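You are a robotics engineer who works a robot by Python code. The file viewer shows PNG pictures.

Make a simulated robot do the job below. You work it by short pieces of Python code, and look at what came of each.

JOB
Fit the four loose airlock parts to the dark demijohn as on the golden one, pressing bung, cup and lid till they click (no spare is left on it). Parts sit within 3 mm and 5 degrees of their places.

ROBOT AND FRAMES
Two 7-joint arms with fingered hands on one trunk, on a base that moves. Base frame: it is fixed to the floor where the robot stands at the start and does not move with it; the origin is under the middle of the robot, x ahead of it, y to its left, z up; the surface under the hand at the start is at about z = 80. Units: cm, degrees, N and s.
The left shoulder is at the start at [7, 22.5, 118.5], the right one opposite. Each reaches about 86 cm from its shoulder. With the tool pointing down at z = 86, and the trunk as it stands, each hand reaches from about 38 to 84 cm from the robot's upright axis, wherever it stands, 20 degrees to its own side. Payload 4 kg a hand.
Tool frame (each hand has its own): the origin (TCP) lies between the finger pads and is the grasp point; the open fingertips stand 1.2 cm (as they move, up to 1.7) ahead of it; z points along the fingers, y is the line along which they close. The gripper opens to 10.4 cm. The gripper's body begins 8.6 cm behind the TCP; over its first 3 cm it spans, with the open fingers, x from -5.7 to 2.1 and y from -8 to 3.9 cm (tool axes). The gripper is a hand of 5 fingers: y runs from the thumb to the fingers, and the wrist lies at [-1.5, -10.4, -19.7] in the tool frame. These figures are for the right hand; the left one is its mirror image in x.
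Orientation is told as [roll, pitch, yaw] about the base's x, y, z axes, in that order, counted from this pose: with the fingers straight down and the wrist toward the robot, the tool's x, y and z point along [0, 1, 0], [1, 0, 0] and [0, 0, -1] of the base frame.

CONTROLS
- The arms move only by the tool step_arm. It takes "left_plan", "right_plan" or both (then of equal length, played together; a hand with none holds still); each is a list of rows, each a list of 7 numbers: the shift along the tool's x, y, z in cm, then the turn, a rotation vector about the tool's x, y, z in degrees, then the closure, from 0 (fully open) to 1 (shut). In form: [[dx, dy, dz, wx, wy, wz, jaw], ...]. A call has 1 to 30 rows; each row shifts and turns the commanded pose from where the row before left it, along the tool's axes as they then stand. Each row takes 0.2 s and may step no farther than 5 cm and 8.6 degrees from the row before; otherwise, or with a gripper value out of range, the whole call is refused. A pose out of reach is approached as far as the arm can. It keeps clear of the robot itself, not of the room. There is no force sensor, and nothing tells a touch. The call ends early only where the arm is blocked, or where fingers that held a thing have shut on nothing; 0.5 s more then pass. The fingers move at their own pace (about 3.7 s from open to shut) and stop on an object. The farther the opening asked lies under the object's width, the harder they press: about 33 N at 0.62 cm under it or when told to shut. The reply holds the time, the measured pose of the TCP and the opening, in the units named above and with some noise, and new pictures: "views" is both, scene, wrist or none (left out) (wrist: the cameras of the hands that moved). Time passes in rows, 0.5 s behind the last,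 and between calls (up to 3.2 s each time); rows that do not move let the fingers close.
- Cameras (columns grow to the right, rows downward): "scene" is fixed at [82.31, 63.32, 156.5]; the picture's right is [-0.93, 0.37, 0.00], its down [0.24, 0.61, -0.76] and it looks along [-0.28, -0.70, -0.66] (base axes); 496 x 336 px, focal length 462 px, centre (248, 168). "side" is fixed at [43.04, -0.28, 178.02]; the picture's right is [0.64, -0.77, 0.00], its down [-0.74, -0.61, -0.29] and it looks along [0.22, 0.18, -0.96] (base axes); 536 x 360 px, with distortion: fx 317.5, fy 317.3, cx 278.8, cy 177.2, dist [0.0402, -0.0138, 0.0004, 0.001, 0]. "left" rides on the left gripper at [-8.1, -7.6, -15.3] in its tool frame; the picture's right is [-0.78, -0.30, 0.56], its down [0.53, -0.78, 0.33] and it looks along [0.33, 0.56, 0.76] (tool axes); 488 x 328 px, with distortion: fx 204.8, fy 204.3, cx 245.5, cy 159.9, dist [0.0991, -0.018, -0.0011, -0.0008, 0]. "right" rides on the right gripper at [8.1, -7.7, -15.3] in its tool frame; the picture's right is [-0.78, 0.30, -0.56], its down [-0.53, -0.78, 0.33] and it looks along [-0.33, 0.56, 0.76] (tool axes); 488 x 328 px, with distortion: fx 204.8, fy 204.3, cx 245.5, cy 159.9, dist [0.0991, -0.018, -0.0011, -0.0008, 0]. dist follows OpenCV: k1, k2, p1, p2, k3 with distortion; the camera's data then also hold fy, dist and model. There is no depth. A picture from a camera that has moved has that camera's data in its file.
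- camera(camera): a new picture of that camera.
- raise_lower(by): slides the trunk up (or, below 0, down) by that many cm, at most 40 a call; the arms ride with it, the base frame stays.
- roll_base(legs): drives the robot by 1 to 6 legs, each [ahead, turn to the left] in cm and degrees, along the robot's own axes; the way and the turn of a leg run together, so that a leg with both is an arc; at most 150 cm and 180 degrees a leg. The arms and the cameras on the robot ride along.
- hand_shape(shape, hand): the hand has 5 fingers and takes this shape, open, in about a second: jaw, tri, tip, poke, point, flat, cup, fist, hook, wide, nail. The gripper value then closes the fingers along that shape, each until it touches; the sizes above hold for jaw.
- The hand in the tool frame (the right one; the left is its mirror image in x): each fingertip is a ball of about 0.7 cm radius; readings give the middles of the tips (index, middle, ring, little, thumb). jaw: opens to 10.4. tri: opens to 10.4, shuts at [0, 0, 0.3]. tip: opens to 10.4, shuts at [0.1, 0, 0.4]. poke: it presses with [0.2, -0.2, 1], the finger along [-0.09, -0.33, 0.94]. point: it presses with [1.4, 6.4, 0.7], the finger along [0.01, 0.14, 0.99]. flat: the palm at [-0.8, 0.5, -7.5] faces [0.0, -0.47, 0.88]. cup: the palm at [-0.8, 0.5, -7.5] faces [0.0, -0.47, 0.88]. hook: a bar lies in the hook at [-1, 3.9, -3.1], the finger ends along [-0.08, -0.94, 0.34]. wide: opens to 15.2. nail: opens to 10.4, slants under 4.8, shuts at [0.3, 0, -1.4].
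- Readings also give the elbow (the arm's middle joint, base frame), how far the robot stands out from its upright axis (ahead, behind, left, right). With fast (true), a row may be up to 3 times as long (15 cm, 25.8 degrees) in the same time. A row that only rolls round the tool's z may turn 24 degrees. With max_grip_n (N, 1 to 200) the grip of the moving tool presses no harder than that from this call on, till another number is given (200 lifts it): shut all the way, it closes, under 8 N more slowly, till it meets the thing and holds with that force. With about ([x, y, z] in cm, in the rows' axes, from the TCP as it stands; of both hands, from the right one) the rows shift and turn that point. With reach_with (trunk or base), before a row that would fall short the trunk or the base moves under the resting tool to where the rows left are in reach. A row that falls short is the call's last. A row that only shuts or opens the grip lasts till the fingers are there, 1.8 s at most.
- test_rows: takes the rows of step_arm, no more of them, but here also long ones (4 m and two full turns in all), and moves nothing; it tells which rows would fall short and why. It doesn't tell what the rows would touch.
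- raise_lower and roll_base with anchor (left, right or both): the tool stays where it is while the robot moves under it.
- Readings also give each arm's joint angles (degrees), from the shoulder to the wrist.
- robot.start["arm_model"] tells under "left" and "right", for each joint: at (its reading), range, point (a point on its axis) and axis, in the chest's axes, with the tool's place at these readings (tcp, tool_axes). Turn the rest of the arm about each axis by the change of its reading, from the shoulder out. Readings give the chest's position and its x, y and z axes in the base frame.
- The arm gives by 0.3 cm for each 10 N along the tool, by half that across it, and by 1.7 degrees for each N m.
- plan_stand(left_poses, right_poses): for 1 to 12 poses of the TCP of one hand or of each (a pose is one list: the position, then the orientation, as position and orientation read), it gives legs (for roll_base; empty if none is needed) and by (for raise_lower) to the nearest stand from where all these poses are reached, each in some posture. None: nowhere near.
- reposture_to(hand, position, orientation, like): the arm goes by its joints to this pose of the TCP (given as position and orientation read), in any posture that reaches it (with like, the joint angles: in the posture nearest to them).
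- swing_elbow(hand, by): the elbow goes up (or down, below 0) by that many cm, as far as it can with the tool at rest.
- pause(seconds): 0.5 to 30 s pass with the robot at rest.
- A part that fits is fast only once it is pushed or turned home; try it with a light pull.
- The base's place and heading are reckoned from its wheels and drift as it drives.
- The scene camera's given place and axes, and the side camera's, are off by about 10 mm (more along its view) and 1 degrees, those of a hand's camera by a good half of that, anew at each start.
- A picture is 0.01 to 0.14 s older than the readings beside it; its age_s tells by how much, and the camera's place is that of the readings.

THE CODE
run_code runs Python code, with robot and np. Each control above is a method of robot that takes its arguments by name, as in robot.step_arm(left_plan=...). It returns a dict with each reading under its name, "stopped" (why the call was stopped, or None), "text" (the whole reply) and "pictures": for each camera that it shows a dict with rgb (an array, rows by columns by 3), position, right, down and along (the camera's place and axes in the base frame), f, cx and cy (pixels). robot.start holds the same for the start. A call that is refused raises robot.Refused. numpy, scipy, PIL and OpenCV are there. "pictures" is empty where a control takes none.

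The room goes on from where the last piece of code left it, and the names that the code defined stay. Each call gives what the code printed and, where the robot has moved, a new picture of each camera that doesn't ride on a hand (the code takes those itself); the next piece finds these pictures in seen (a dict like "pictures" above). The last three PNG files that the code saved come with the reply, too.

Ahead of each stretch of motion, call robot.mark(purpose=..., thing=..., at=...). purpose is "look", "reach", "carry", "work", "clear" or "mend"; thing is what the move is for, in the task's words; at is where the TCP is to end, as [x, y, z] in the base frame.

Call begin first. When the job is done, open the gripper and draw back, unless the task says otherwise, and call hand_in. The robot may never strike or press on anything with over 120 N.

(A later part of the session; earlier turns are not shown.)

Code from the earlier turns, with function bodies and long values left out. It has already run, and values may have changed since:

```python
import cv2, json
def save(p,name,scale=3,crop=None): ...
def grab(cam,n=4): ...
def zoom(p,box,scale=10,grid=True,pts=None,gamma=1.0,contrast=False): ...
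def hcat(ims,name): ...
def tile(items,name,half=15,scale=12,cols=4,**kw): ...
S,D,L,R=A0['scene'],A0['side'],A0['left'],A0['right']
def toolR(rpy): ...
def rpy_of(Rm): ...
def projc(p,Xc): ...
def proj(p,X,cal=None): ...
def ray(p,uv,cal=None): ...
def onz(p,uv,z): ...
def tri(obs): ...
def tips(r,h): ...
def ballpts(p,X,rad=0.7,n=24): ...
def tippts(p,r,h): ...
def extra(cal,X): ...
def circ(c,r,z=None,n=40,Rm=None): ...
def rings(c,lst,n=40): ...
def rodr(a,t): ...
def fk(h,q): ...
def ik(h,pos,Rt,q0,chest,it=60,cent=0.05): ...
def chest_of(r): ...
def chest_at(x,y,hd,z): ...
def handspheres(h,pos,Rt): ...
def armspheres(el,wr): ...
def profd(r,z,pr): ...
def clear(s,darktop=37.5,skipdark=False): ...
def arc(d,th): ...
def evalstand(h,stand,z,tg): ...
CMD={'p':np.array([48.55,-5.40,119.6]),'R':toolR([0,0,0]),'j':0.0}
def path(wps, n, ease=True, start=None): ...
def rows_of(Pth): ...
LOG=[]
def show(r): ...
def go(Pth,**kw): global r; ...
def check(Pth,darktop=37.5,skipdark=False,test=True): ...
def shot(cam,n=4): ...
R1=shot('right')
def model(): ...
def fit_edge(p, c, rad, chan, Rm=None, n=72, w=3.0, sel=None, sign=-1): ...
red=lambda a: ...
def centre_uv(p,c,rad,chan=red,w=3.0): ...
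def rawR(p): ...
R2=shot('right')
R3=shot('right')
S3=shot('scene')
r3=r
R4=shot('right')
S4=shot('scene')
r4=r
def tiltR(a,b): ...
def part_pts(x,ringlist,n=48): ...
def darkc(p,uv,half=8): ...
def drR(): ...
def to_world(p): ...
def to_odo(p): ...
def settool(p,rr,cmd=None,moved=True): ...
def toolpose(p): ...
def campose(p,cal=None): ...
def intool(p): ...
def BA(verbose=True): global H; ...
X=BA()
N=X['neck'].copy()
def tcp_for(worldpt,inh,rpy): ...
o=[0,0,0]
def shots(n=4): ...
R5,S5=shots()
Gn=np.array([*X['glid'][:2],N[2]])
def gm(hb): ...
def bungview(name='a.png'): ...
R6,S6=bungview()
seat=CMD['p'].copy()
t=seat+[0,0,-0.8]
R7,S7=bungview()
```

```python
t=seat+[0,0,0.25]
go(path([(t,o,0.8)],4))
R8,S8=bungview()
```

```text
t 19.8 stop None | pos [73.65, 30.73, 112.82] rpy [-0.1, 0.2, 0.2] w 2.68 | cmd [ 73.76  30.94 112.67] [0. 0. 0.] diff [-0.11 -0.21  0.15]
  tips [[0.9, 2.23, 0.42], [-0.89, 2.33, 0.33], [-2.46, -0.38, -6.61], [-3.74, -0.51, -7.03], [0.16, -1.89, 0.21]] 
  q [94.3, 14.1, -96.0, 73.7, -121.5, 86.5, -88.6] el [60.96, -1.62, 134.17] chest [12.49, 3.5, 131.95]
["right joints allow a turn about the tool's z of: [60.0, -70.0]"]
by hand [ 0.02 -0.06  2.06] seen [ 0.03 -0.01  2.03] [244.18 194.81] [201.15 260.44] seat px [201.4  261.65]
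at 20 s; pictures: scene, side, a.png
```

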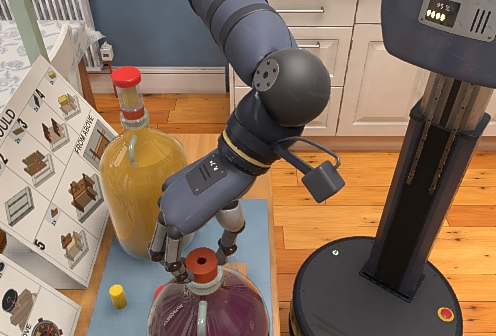

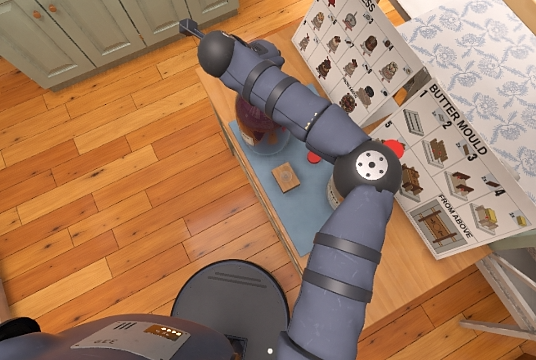

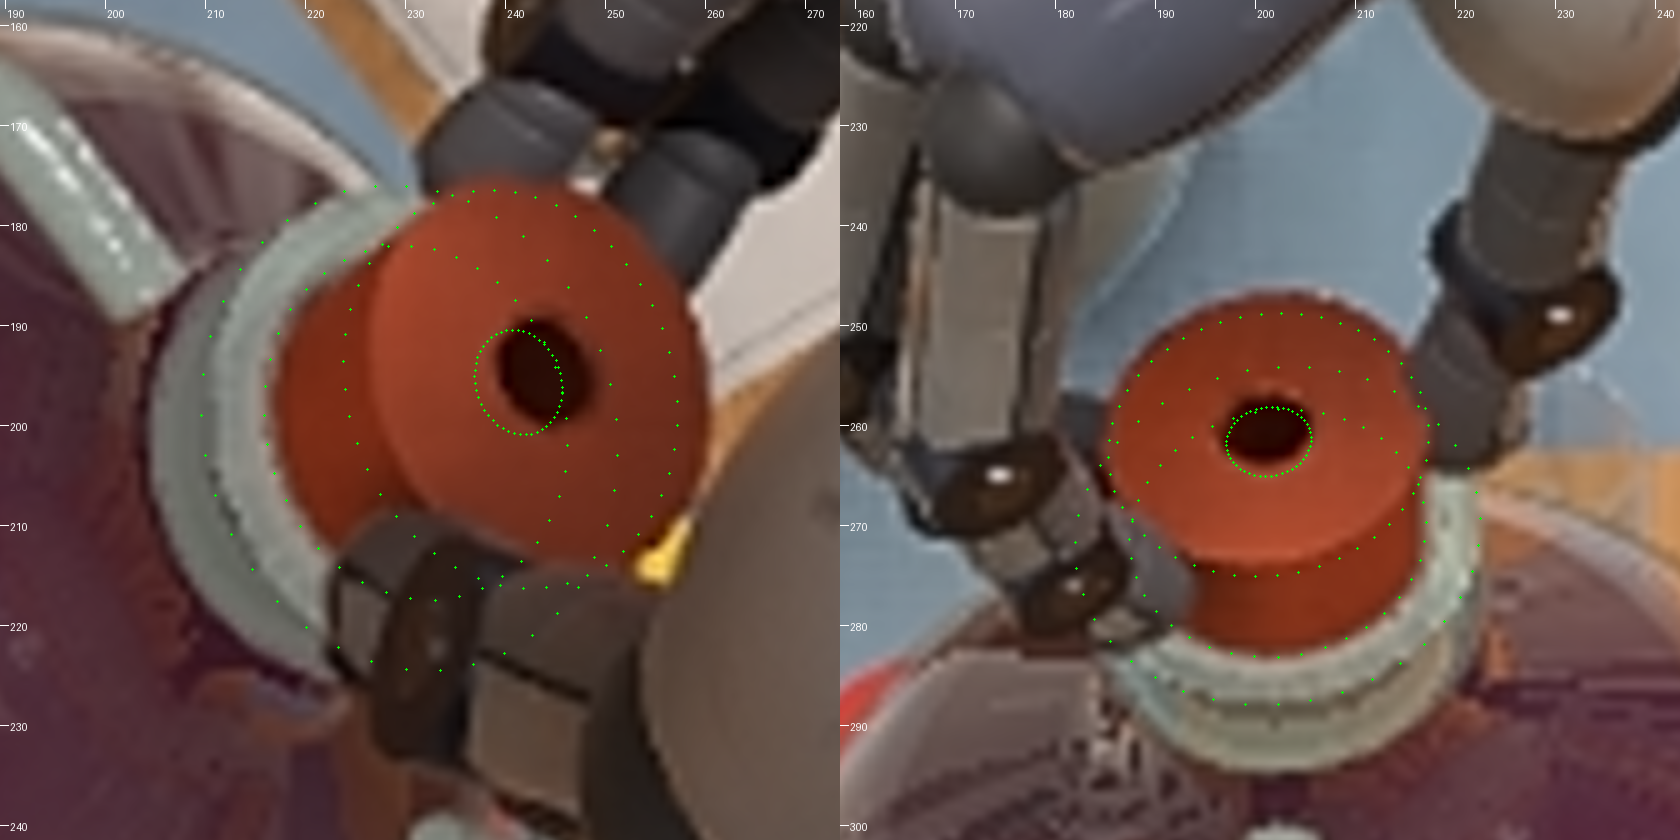

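```python
r7=LOG[-2][1];settool(R7,r7,None)
tp,tR=toolpose(R7);T=tp+np.array(r7['right_fingertips'])@tR.T;print(T-N, tp-N)
hcat([zoom(s,(165,245,235,295),9,gamma=0.7,pts=pp) for s,pp in [(S6,None),(S7,np.vstack([ballpts(S7,a) for a in T])),(S8,None)]],'a.png')
tp1,tR1=toolpose(R1);tp2,tR2=toolpose(R2);tp3,tR3=toolpose(R3);tp4,tR4=toolpose(R4)
def tb(s,hp,rr):
    tp,tR=toolpose(hp);return np.vstack([ballpts(s,tp+tR@a) for a in np.array(rr['right_fingertips'])])
hcat([zoom(S3,(205,98,260,143),16,gamma=0.7,pts=tb(S3,R3,r3)),zoom(S4,(255,175,330,235),12,gamma=0.7,pts=tb(S4,R4,r4))],'b.png')
def shift(a,b,box):
    x0,y0,x1,y1=box;A=a['rgb'].mean(2).astype(np.float32)[y0:y1,x0:x1];B=b['rgb'].mean(2).astype(np.float32)[y0:y1,x0:x1]
    W=np.eye(2,3,dtype=np.float32)
    try: cv2.findTransformECC(A,B,W,cv2.MOTION_TRANSLATION,(3,100,1e-6),None,1)
    except Exception as e: return None
    return W[:,2]
for nm,a in [('6',R6),('7',R7),('8',R8)]:
    print(nm,'hole',shift(R5,a,(236,186,253,204)),'index',shift(R5,a,(238,150,256,172)),'thumb',shift(R5,a,(225,212,248,232)),'neck vs 6',shift(R6,a,(200,185,216,215)))
for nm,a in [('7',S7),('8',S8)]:
    print(nm,'hole',shift(S6,a,(192,254,210,270)),'index',shift(S6,a,(165,258,185,280)),'thumb',shift(S6,a,(219,235,240,260)),'palm',shift(S6,a,(180,140,240,190)),'neck',shift(S6,a,(190,284,220,310)))
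```

```text
[[ 1.95  0.97  1.03]
 [ 2.07 -0.76  1.1 ]
 [-0.7  -2.43  8.03]
 [-0.83 -3.72  8.44]
 [-2.17  0.23  1.21]] [-0.28  0.07  1.43]
6 hole [-0.1  -0.11] index [ 0.06 -0.04] thumb [-0.17 -0.09] neck vs 6 [ 0. -0.]
7 hole [-0.03  0.05] index [0.37 0.28] thumb [-0.62 -0.26] neck vs 6 [0.37 0.22]
8 hole [ 0.34 -0.05] index [-0.26 -0.06] thumb [ 0.03 -0.46] neck vs 6 [-0.7   0.65]
7 hole [0.24 0.49] index [0.12 0.28] thumb [-0.08  1.17] palm [0.87 0.5 ] neck [0.07 0.11]
8 hole [ 0.17 -1.36] index [ 0.39 -1.23] thumb [-0.13 -1.12] palm [ 0.1  -1.72] neck [ 0.06 -0.  ]
at 20 s; pictures: a.png, b.png
```

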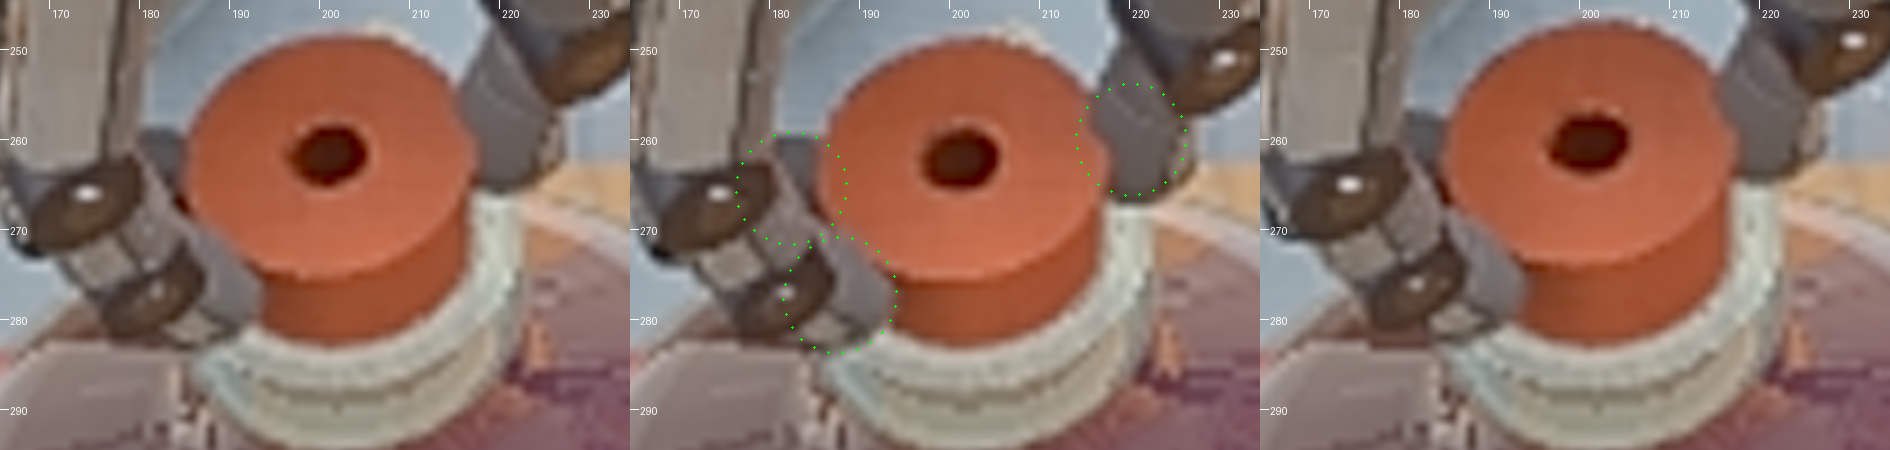

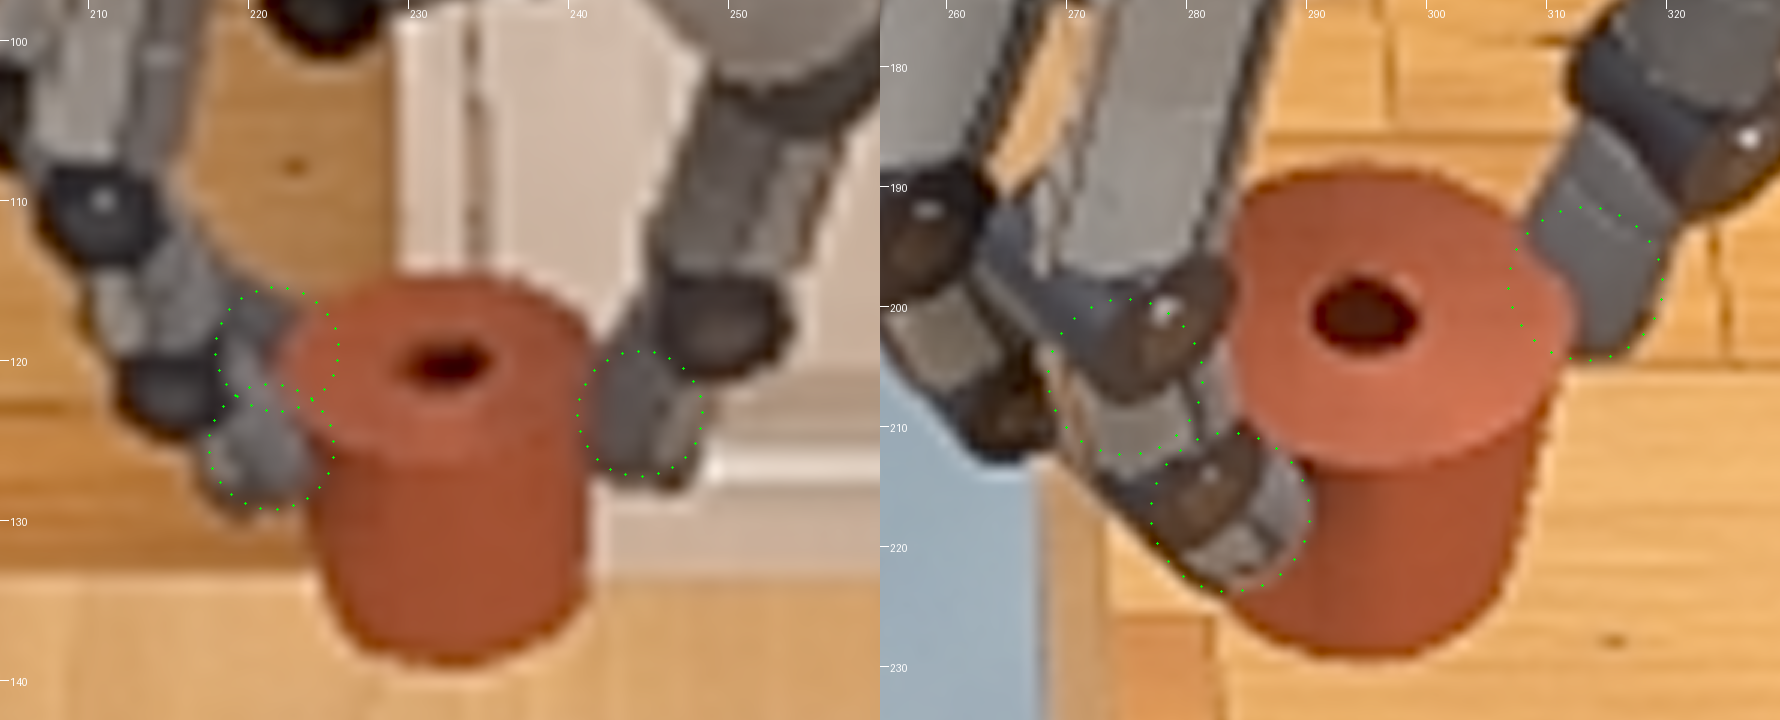

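```python
robot.mark(purpose='work',thing='bung',at=[74.0,30.82,113.7])
go(np.vstack([path([(seat+[0,0,1.9],o,0.8)],3),path([(seat+[0,0,-0.1],o,0.8)],6,start=dict(p=seat+[0,0,1.9],R=toolR(o),j=0.8))]),max_grip_n=25)
AX=np.array([74.0,30.82])
s0=seat+[0,0,-0.1]
go([[*s0,*o,0.56],[73.85,30.9,113.2,*o,0.56],[73.95,30.85,114.2,*o,0.58],[*AX,114.6,*o,0.7],[*AX,114.6,*o,1.0]])
R9,S9=bungview()
```

```text
t 22.1 stop None | pos [73.78, 30.94, 112.4] rpy [0.0, 0.1, 0.2] w 2.66 | cmd [ 73.76  30.94 112.32] [0. 0. 0.] diff [0.02 0.   0.08]
  tips [[0.9, 2.23, 0.42], [-0.89, 2.33, 0.33], [-2.46, -0.38, -6.61], [-3.74, -0.51, -7.03], [0.09, -2.04, 0.18]] 
  q [94.1, 14.1, -96.3, 73.7, -121.6, 86.3, -88.3] el [60.96, -1.62, 134.17] chest [12.5, 3.5, 131.96]
["right joints allow a turn about the tool's z of: [60.0, -70.0]"]
t 25.8 stop None | pos [73.95, 30.78, 114.64] rpy [-0.1, 0.2, 0.2] w 0.01 | cmd [ 74.    30.82 114.6 ] [0. 0. 0.] diff [-0.05 -0.04  0.04]
  tips [[0.87, 0.33, 0.39], [-0.91, 0.18, 0.29], [-2.44, -0.67, -5.79], [-3.59, -0.85, -6.36], [0.03, -0.34, 0.25]] 
  q [96.1, 14.4, -95.3, 73.5, -120.2, 87.6, -89.9] el [60.77, -1.69, 135.36] chest [12.5, 3.5, 131.96]
["right joints allow a turn about the tool's z of: [60.0, -70.0]"]
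by hand [ 0.27 -0.18  3.98] seen [0.25 0.1  4.36] [244.44 192.94] [198.18 248.94] seat px [201.4  261.65]
at 26 s; pictures: scene, side, a.png
```

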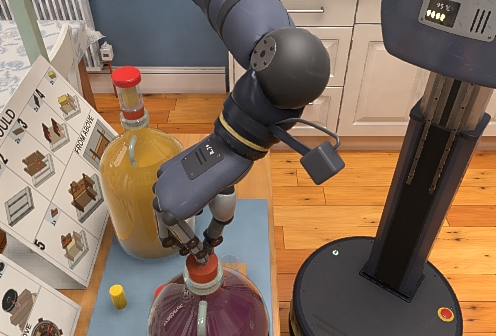

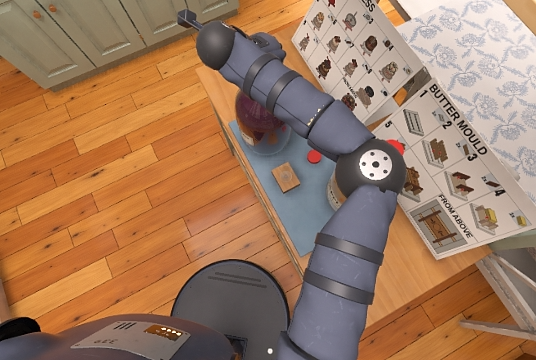

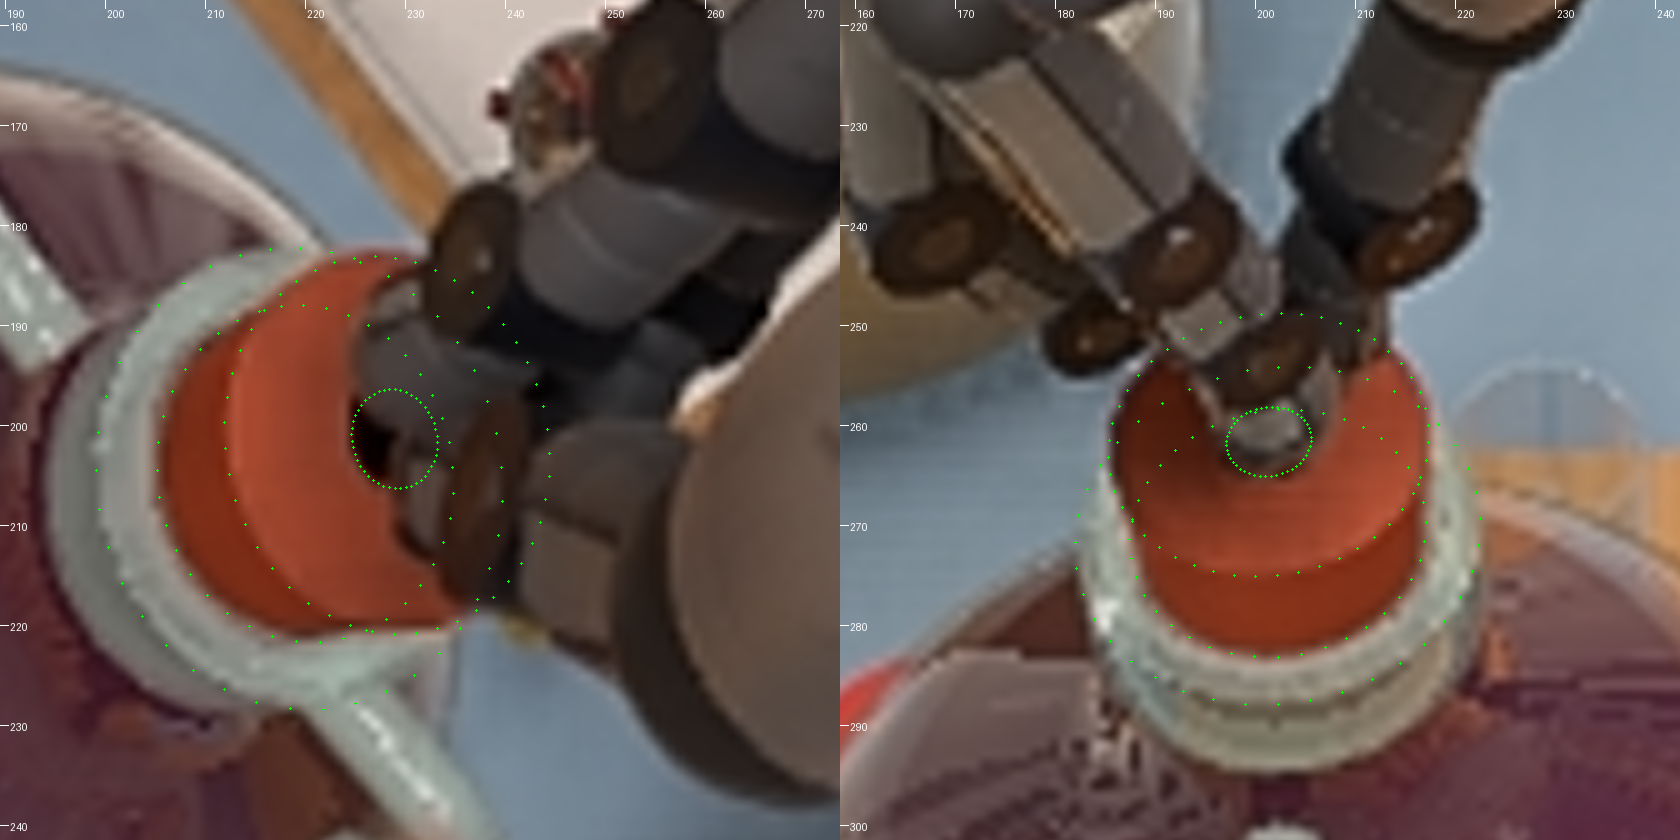

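```python
go([[*AX,z,*o,1.0] for z in (114.1,113.7,113.3,112.95,112.65,112.4,112.4)])
R10,S10=bungview()
print('edge',shift(S9,S10,(194,269,213,279)),shift(S7,S10,(194,270,213,279)),'neck',shift(S9,S10,(190,284,220,310)))
```

```text
t 27.9 stop None | pos [73.91, 30.78, 113.8] rpy [0.6, -0.3, 0.2] w 0.01 | cmd [ 74.    30.82 112.4 ] [0. 0. 0.] diff [-0.09 -0.04  1.4 ]
  tips [[0.85, 0.15, 0.27], [-0.94, 0.09, 0.24], [-2.52, -0.54, -6.54], [-3.69, -0.5, -6.98], [0.07, -0.22, 0.09]] 
  q [94.9, 14.6, -95.9, 73.8, -121.3, 86.4, -88.8] el [61.3, -1.94, 134.34] chest [12.14, 3.18, 131.95]
["right joints allow a turn about the tool's z of: [60.0, -70.0]"]
by hand [ 0.19 -0.2   2.64] seen [0.12 0.38 3.58] [245.9  190.42] [200.91 255.37] seat px [201.4  261.65]
edge [0.01 1.54] None neck [-0.02  0.05]
at 28 s; pictures: scene, side, a.png
```

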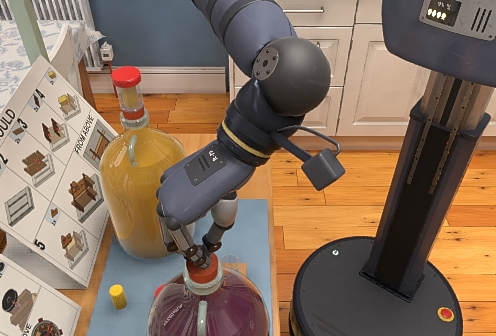

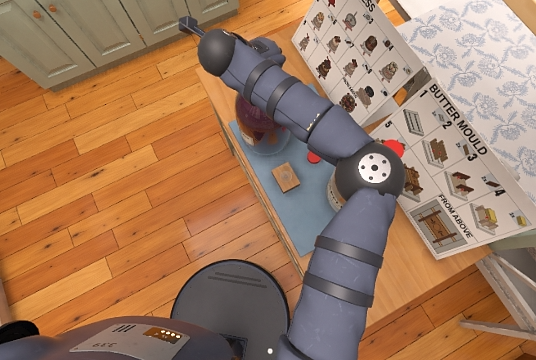

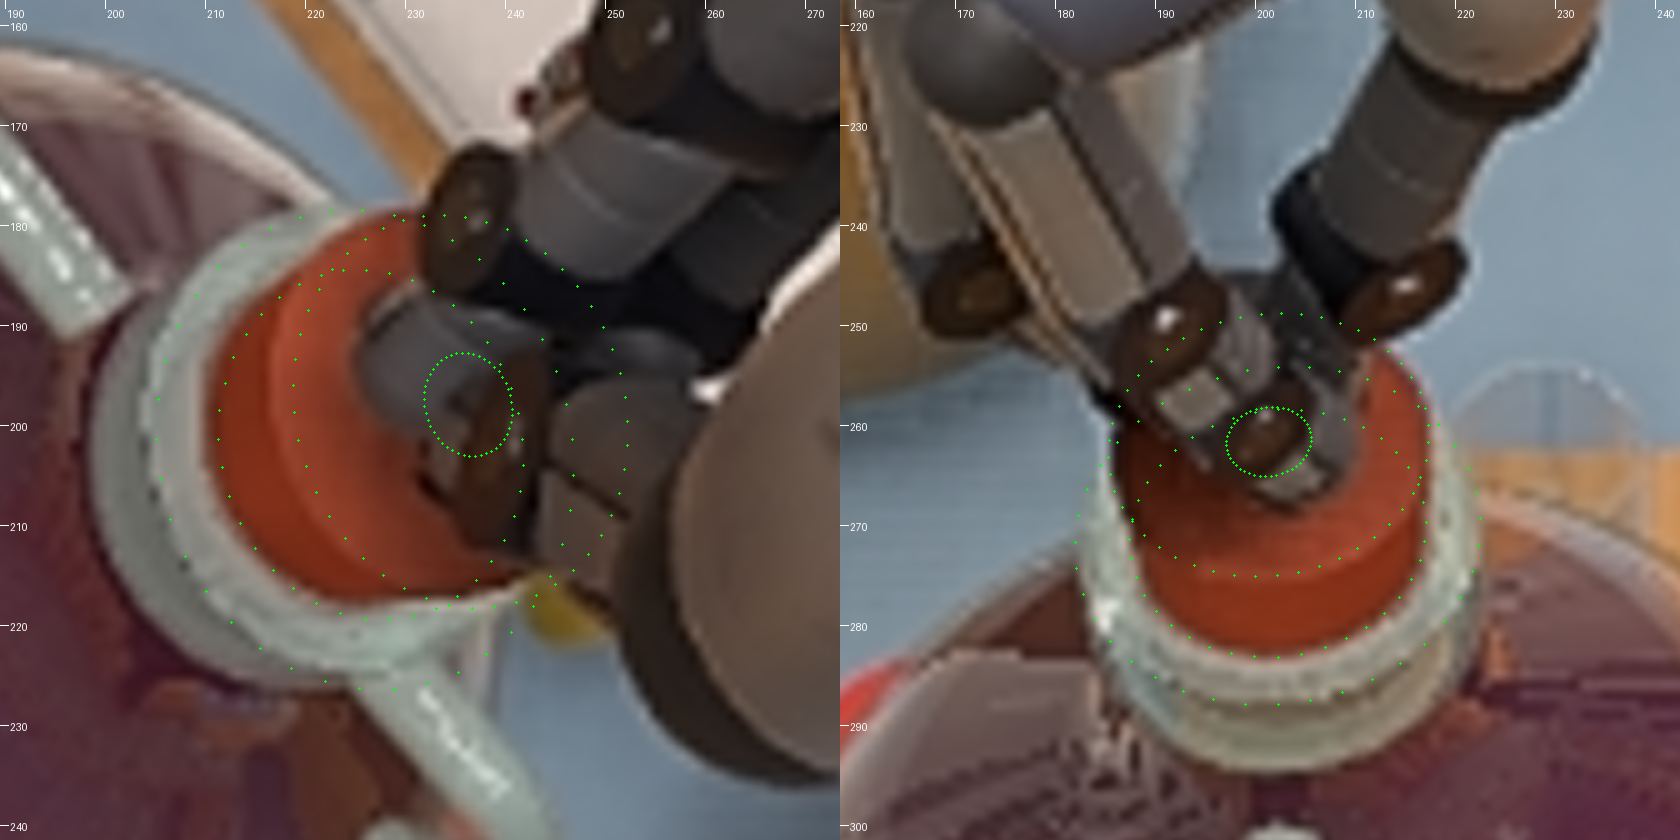

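```python
g=[73.78,30.92,112.55]
go([[*AX,113.4,*o,1.0],[*AX,114.4,*o,1.0],[*AX,114.4,*o,0.55],[73.9,30.87,113.8,*o,0.55],[73.8,30.92,113.0,*o,0.55],[*g,*o,0.55],[*g,*o,0.55],[*g,*o,0.8]],max_grip_n=15)
R11,S11=bungview()
print('vs S7',shift(S7,S11,(192,254,210,270)))
go([[g[0],g[1],g[2]+0.1,*o,0.8],[g[0],g[1],g[2]+0.22,*o,0.8]])
R12,S12=bungview('b.png')
print('hole',shift(S11,S12,(192,254,210,270)),'palm',shift(S11,S12,(180,140,240,190)),'index',shift(S11,S12,(165,258,185,280)))
```

```text
t 31.3 stop None | pos [73.72, 30.81, 112.56] rpy [0.0, 0.1, 0.2] w 3.29 | cmd [ 73.78  30.92 112.55] [0. 0. 0.] diff [-0.06 -0.11  0.01]
  tips [[0.9, 2.26, 0.34], [-0.83, 2.28, 0.36], [-2.44, -0.66, -5.99], [-3.54, -0.8, -6.61], [0.01, -2.15, 0.16]] 
  q [94.4, 14.2, -96.5, 73.9, -121.4, 86.3, -88.2] el [60.91, -1.67, 134.33] chest [12.5, 3.54, 131.93]
["right joints allow a turn about the tool's z of: [60.0, -70.0]"]
by hand [ 0.04 -0.05  1.91] seen [0.   0.01 1.58] [241.54 195.83] [201.51 262.55] seat px [201.4  261.65]
vs S7 [0.35 0.29]
t 32.2 stop None | pos [73.8, 30.87, 112.81] rpy [-0.1, 0.3, 0.2] w 3.11 | cmd [ 73.78  30.92 112.77] [0. 0. 0.] diff [ 0.02 -0.05  0.04]
  tips [[0.91, 2.21, 0.37], [-0.83, 2.28, 0.36], [-2.41, -0.63, -6.46], [-3.7, -0.63, -7.05], [0.01, -2.15, 0.16]] 
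  q [94.5, 14.2, -96.4, 73.9, -121.2, 86.4, -88.4] el [60.91, -1.64, 134.4] chest [12.64, 3.42, 131.99]
["right joints allow a turn about the tool's z of: [60.0, -70.0]"]
by hand [ 0.08 -0.02  2.14] seen [0.02 0.04 1.68] [241.1  196.33] [201.55 262.56] seat px [201.4  261.65]
hole [0.05 0.01] palm [-0.57 -0.24] index [-0.04 -0.04]
at 32 s; pictures: scene, side, a.png, b.png
```

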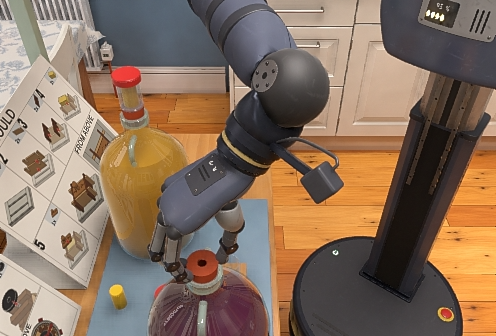

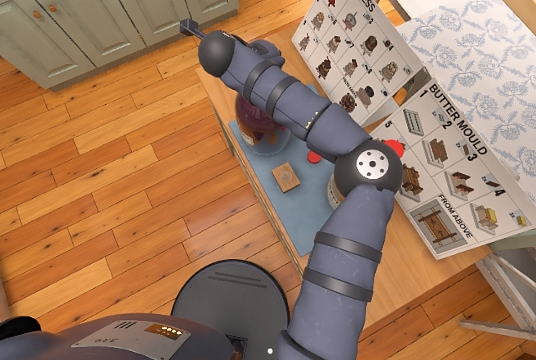

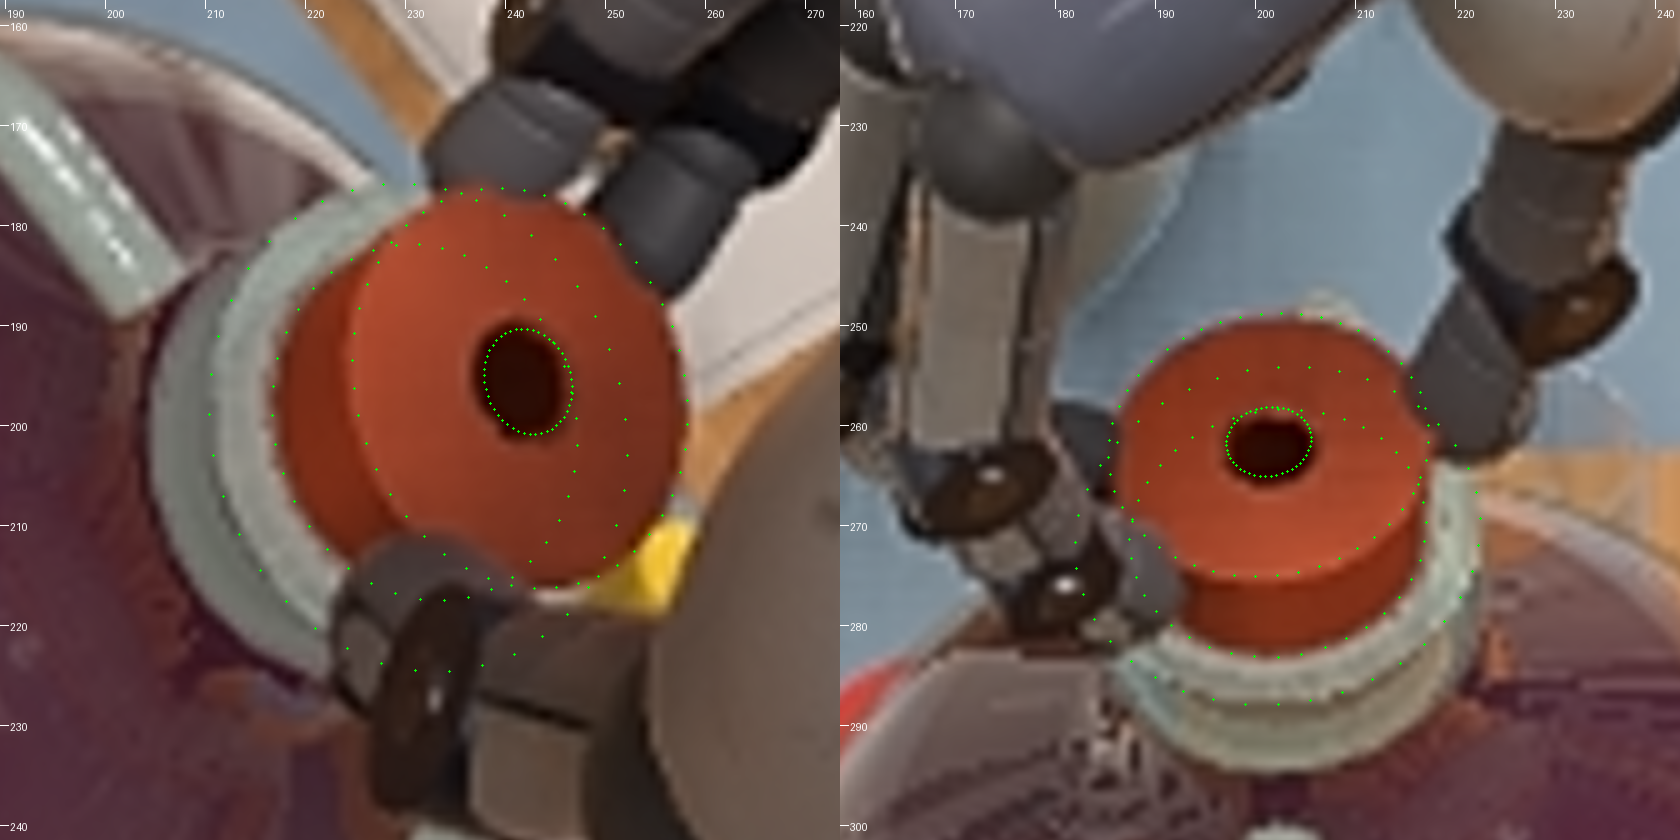

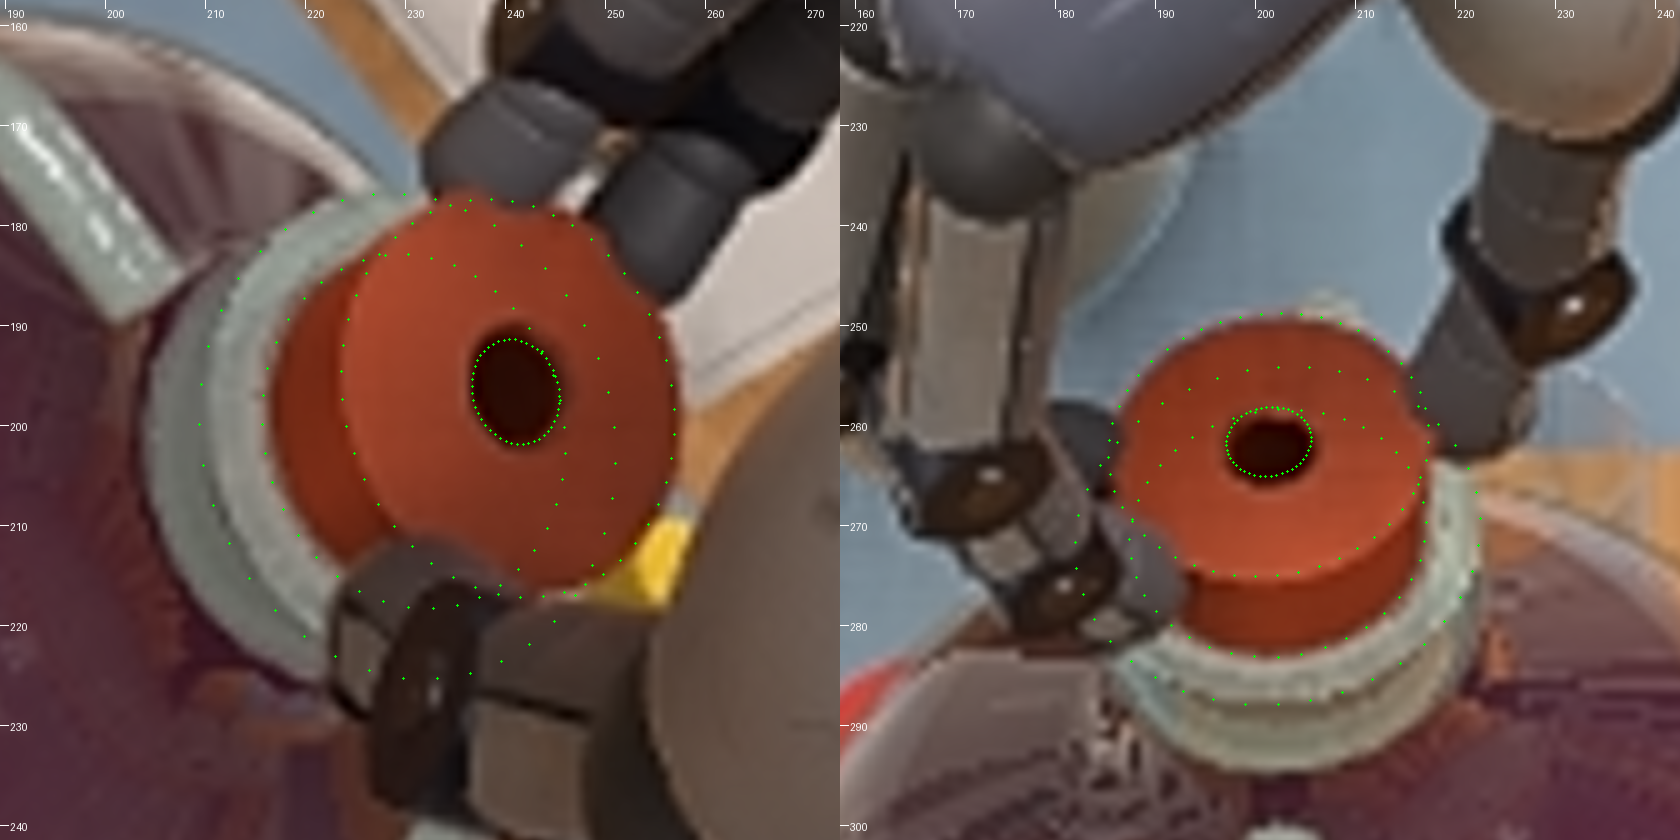

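```python
CB=np.mean([X[k] for k in('b1','b2','b3','b4')],0);print(CB)
CUP=[(1.8,0),(1.8,5.4),(0.5,0),(0.5,4.0)]
M=rings(CB,CUP,36)
hcat([zoom(R3,(0,135,70,200),12,pts=proj(R3,M),contrast=True),zoom(R1,(0,75,60,175),8,pts=proj(R1,M),contrast=True),zoom(R4,(200,232,240,268),16,pts=proj(R4,M),contrast=True)],'a.png')
hv=to_odo([CB[0]-0.2,CB[1]+0.05,93.0])
p0=CMD['p'].copy()
P1=np.vstack([[[*p0,*o,0.5]],path([(p0+[0,0,3.2],o,0.45),([69.5,23,116],o,0.42),([hv[0],hv[1]+0.3,107],o,0.42),(hv,o,0.42)],16,start=dict(p=p0,R=toolR(o),j=0.5))])
check(P1,darktop=31.3)
```

```text
[65.56 16.13 83.58]
0 [ 73.78  30.92 112.77   0.     0.     0.     0.5 ] e0.0 m29 j6 {'neck': (3.2, 12), 'glid': (15.4, 25), 'card': (28.6, 14)}
1 [ 73.78  30.92 114.26   0.     0.     0.     0.48] e0.0 m29 j6 {'neck': (4.5, 12), 'glid': (16.5, 25), 'card': (29.0, 14)}
2 [ 73.78  30.92 115.86   0.     0.     0.     0.45] e0.0 m29 j6 {'neck': (6.0, 12), 'glid': (17.6, 25), 'card': (29.5, 14)}
3 [ 73.52  30.43 115.98   0.     0.     0.     0.44] e0.0 m29 j6 {'neck': (6.0, 12), 'glid': (18.0, 25), 'card': (29.6, 14)}
4 [ 72.38  28.29 115.99   0.     0.     0.     0.43] e0.0 m28 j6 {'neck': (5.9, 12), 'glid': (18.1, 24), 'card': (29.9, 14)}
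5 [ 70.68  25.15 116.     0.     0.     0.     0.42] e0.0 m27 j6 {'neck': (6.4, 12), 'glid': (18.5, 23), 'card': (30.3, 14)}
6 [ 69.23  22.53 115.95   0.     0.     0.     0.42] e0.0 m26 j6 {'neck': (7.6, 12), 'glid': (17.0, 15), 'card': (30.6, 14)}
7 [ 67.88  20.22 114.61   0.     0.     0.     0.42] e0.0 m26 j6 {'neck': (8.4, 12), 'glid': (14.7, 15), 'card': (30.6, 14)}
8 [ 66.57  18.03 111.94   0.     0.     0.     0.42] e0.0 m27 j6 {'neck': (7.5, 12), 'glid': (11.9, 15), 'card': (30.2, 14)}
9 [ 65.68  16.53 108.81   0.     0.     0.     0.42] e0.0 m28 j6 {'neck': (6.9, 12), 'glid': (9.6, 15), 'card': (29.6, 14)}
10 [ 65.51  16.13 106.03   0.     0.     0.     0.42] e0.0 m28 j4 {'neck': (6.3, 12), 'glid': (8.5, 15), 'card': (28.7, 14)}
11 [ 65.51  16.02 103.36   0.     0.     0.     0.42] e0.0 m29 j4 {'neck': (6.1, 12), 'glid': (8.0, 15), 'card': (27.9, 14)}
12 [ 65.51  15.95 100.72   0.     0.     0.     0.42] e0.0 m31 j4 {'neck': (6.3, 12), 'glid': (6.7, 15), 'card': (27.1, 14)}
13 [65.51 15.91 98.25  0.    0.    0.    0.42] e0.0 m29 j5 {'neck': (5.9, 12), 'glid': (6.1, 15), 'card': (26.3, 14)}
14 [65.51 15.88 96.06  0.    0.    0.    0.42] e0.0 m26 j5 {'neck': (5.6, 12), 'glid': (5.8, 15), 'card': (25.7, 14)}
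15 [65.51 15.87 94.27  0.    0.    0.    0.42] e0.0 m24 j5 {'neck': (5.6, 12), 'glid': (5.7, 15), 'card': (25.1, 14)}
16 [65.51 15.87 93.02  0.    0.    0.    0.42] e0.0 m23 j5 {'neck': (5.6, 12), 'glid': (5.6, 15), 'card': (24.7, 14)}
max step 3.6921014352509745 0.0
every row is in reach
right fingertips at the last pose, as now bent (base frame): [[67.7, 16.7, 92.7], [67.8, 14.9, 92.8], [64.9, 13.3, 99.6], [64.9, 12.1, 100.1], [63.4, 15.8, 92.9]]
at 32 s; pictures: scene, side, a.png
```

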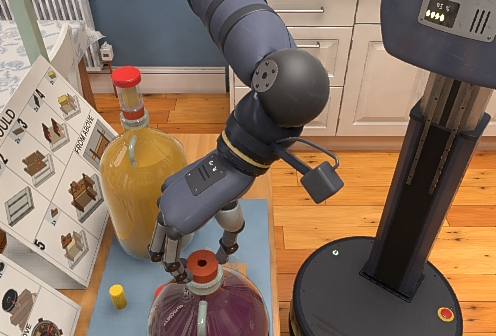

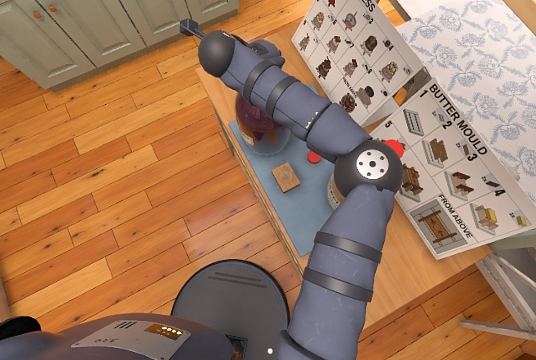

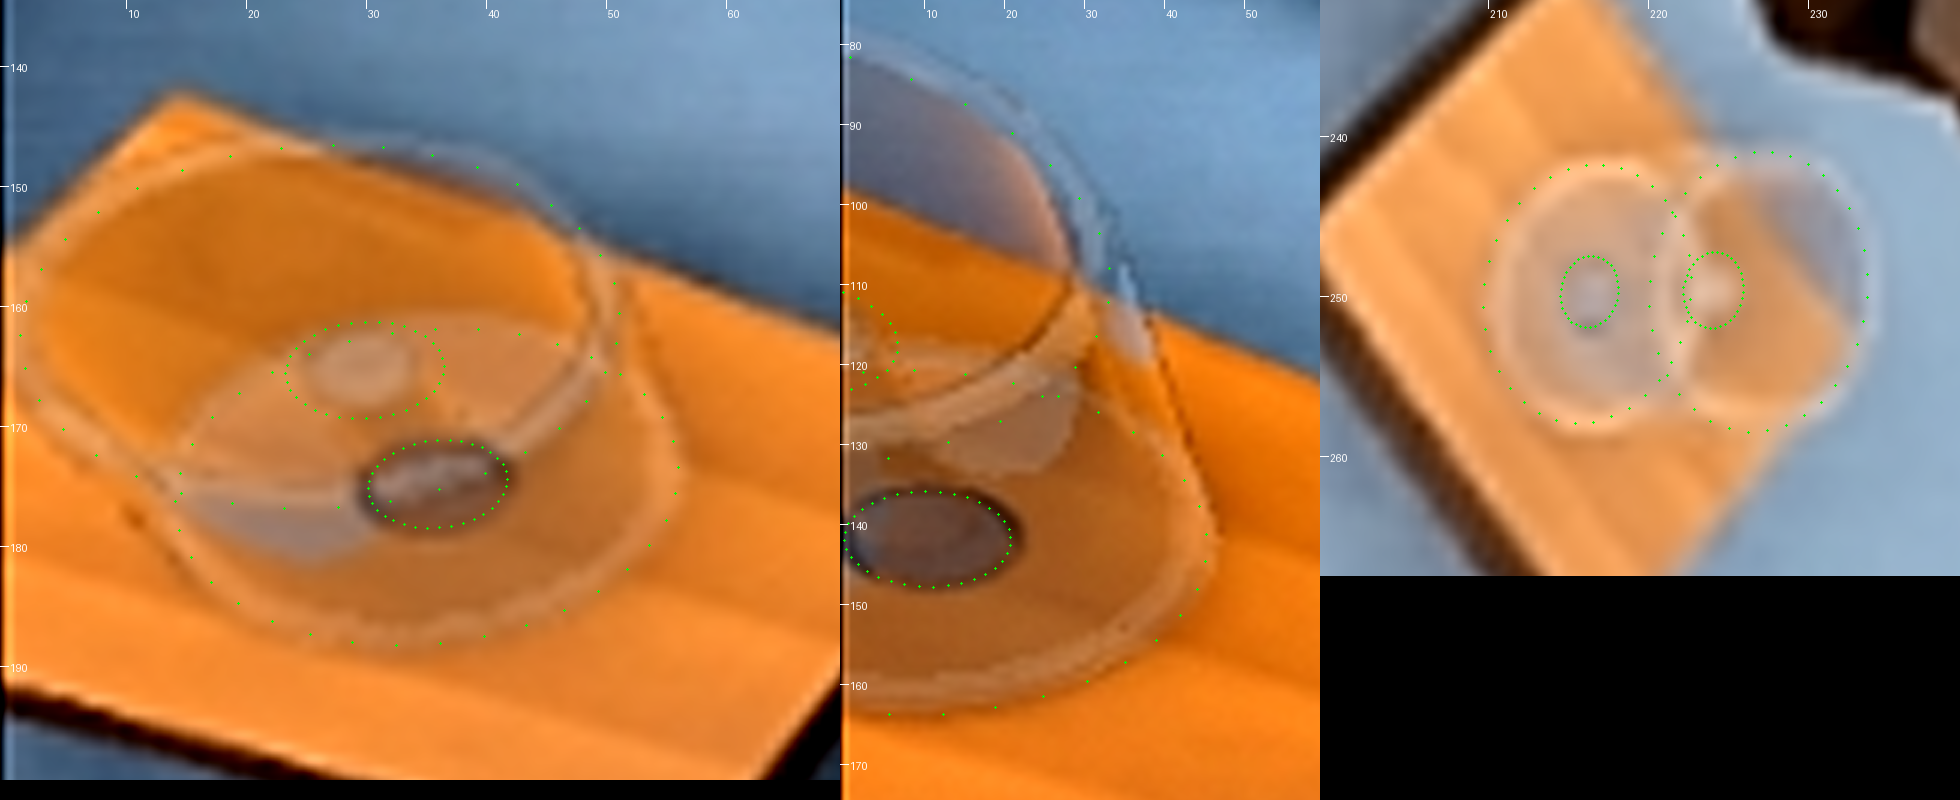

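```python
robot.mark(purpose='reach',thing='cup',at=[float(hv[0]),float(hv[1]),87.6])
go(P1)
R13,S13=shots();D13=shot('side')
CUP=[(1.85,0),(1.85,5.6),(0.55,0),(0.33,4.0)]
def model():
    return np.vstack([rings(X['bell'],[(1.2,0),(1.2,-4.4)]),rings(X['lid'],[(2.15,0),(2.15,-1.2)]),rings(CB,CUP),np.array([X[k] for k in X if k[0] in 'mb' and len(k)==2])])
hcat([zoom(R13,(0,0,488,328),3,pts=proj(R13,model()))],'a.png')
hcat([zoom(R13,(160,160,270,260),10,pts=proj(R13,model()),contrast=True)],'b.png')
```

```text
t 36.9 stop None | pos [65.48, 15.87, 93.1] rpy [-0.1, 0.2, 0.2] w 5.82 | cmd [65.51 15.87 93.02] [0. 0. 0.] diff [-0.03 -0.    0.08]
  tips [[0.88, 3.75, 0.47], [-0.92, 3.67, 0.38], [-2.48, -0.69, -5.54], [-3.58, -0.84, -6.23], [-0.02, -3.71, 0.33]] 
  q [76.5, 34.3, -108.7, 106.7, -144.5, 83.2, -63.3] el [62.25, -13.58, 124.5] chest [12.43, 3.33, 132.02]
["right joints allow a turn about the tool's z of: [280.0, -80.0]"]
at 37 s; pictures: scene, side, a.png, b.png
```

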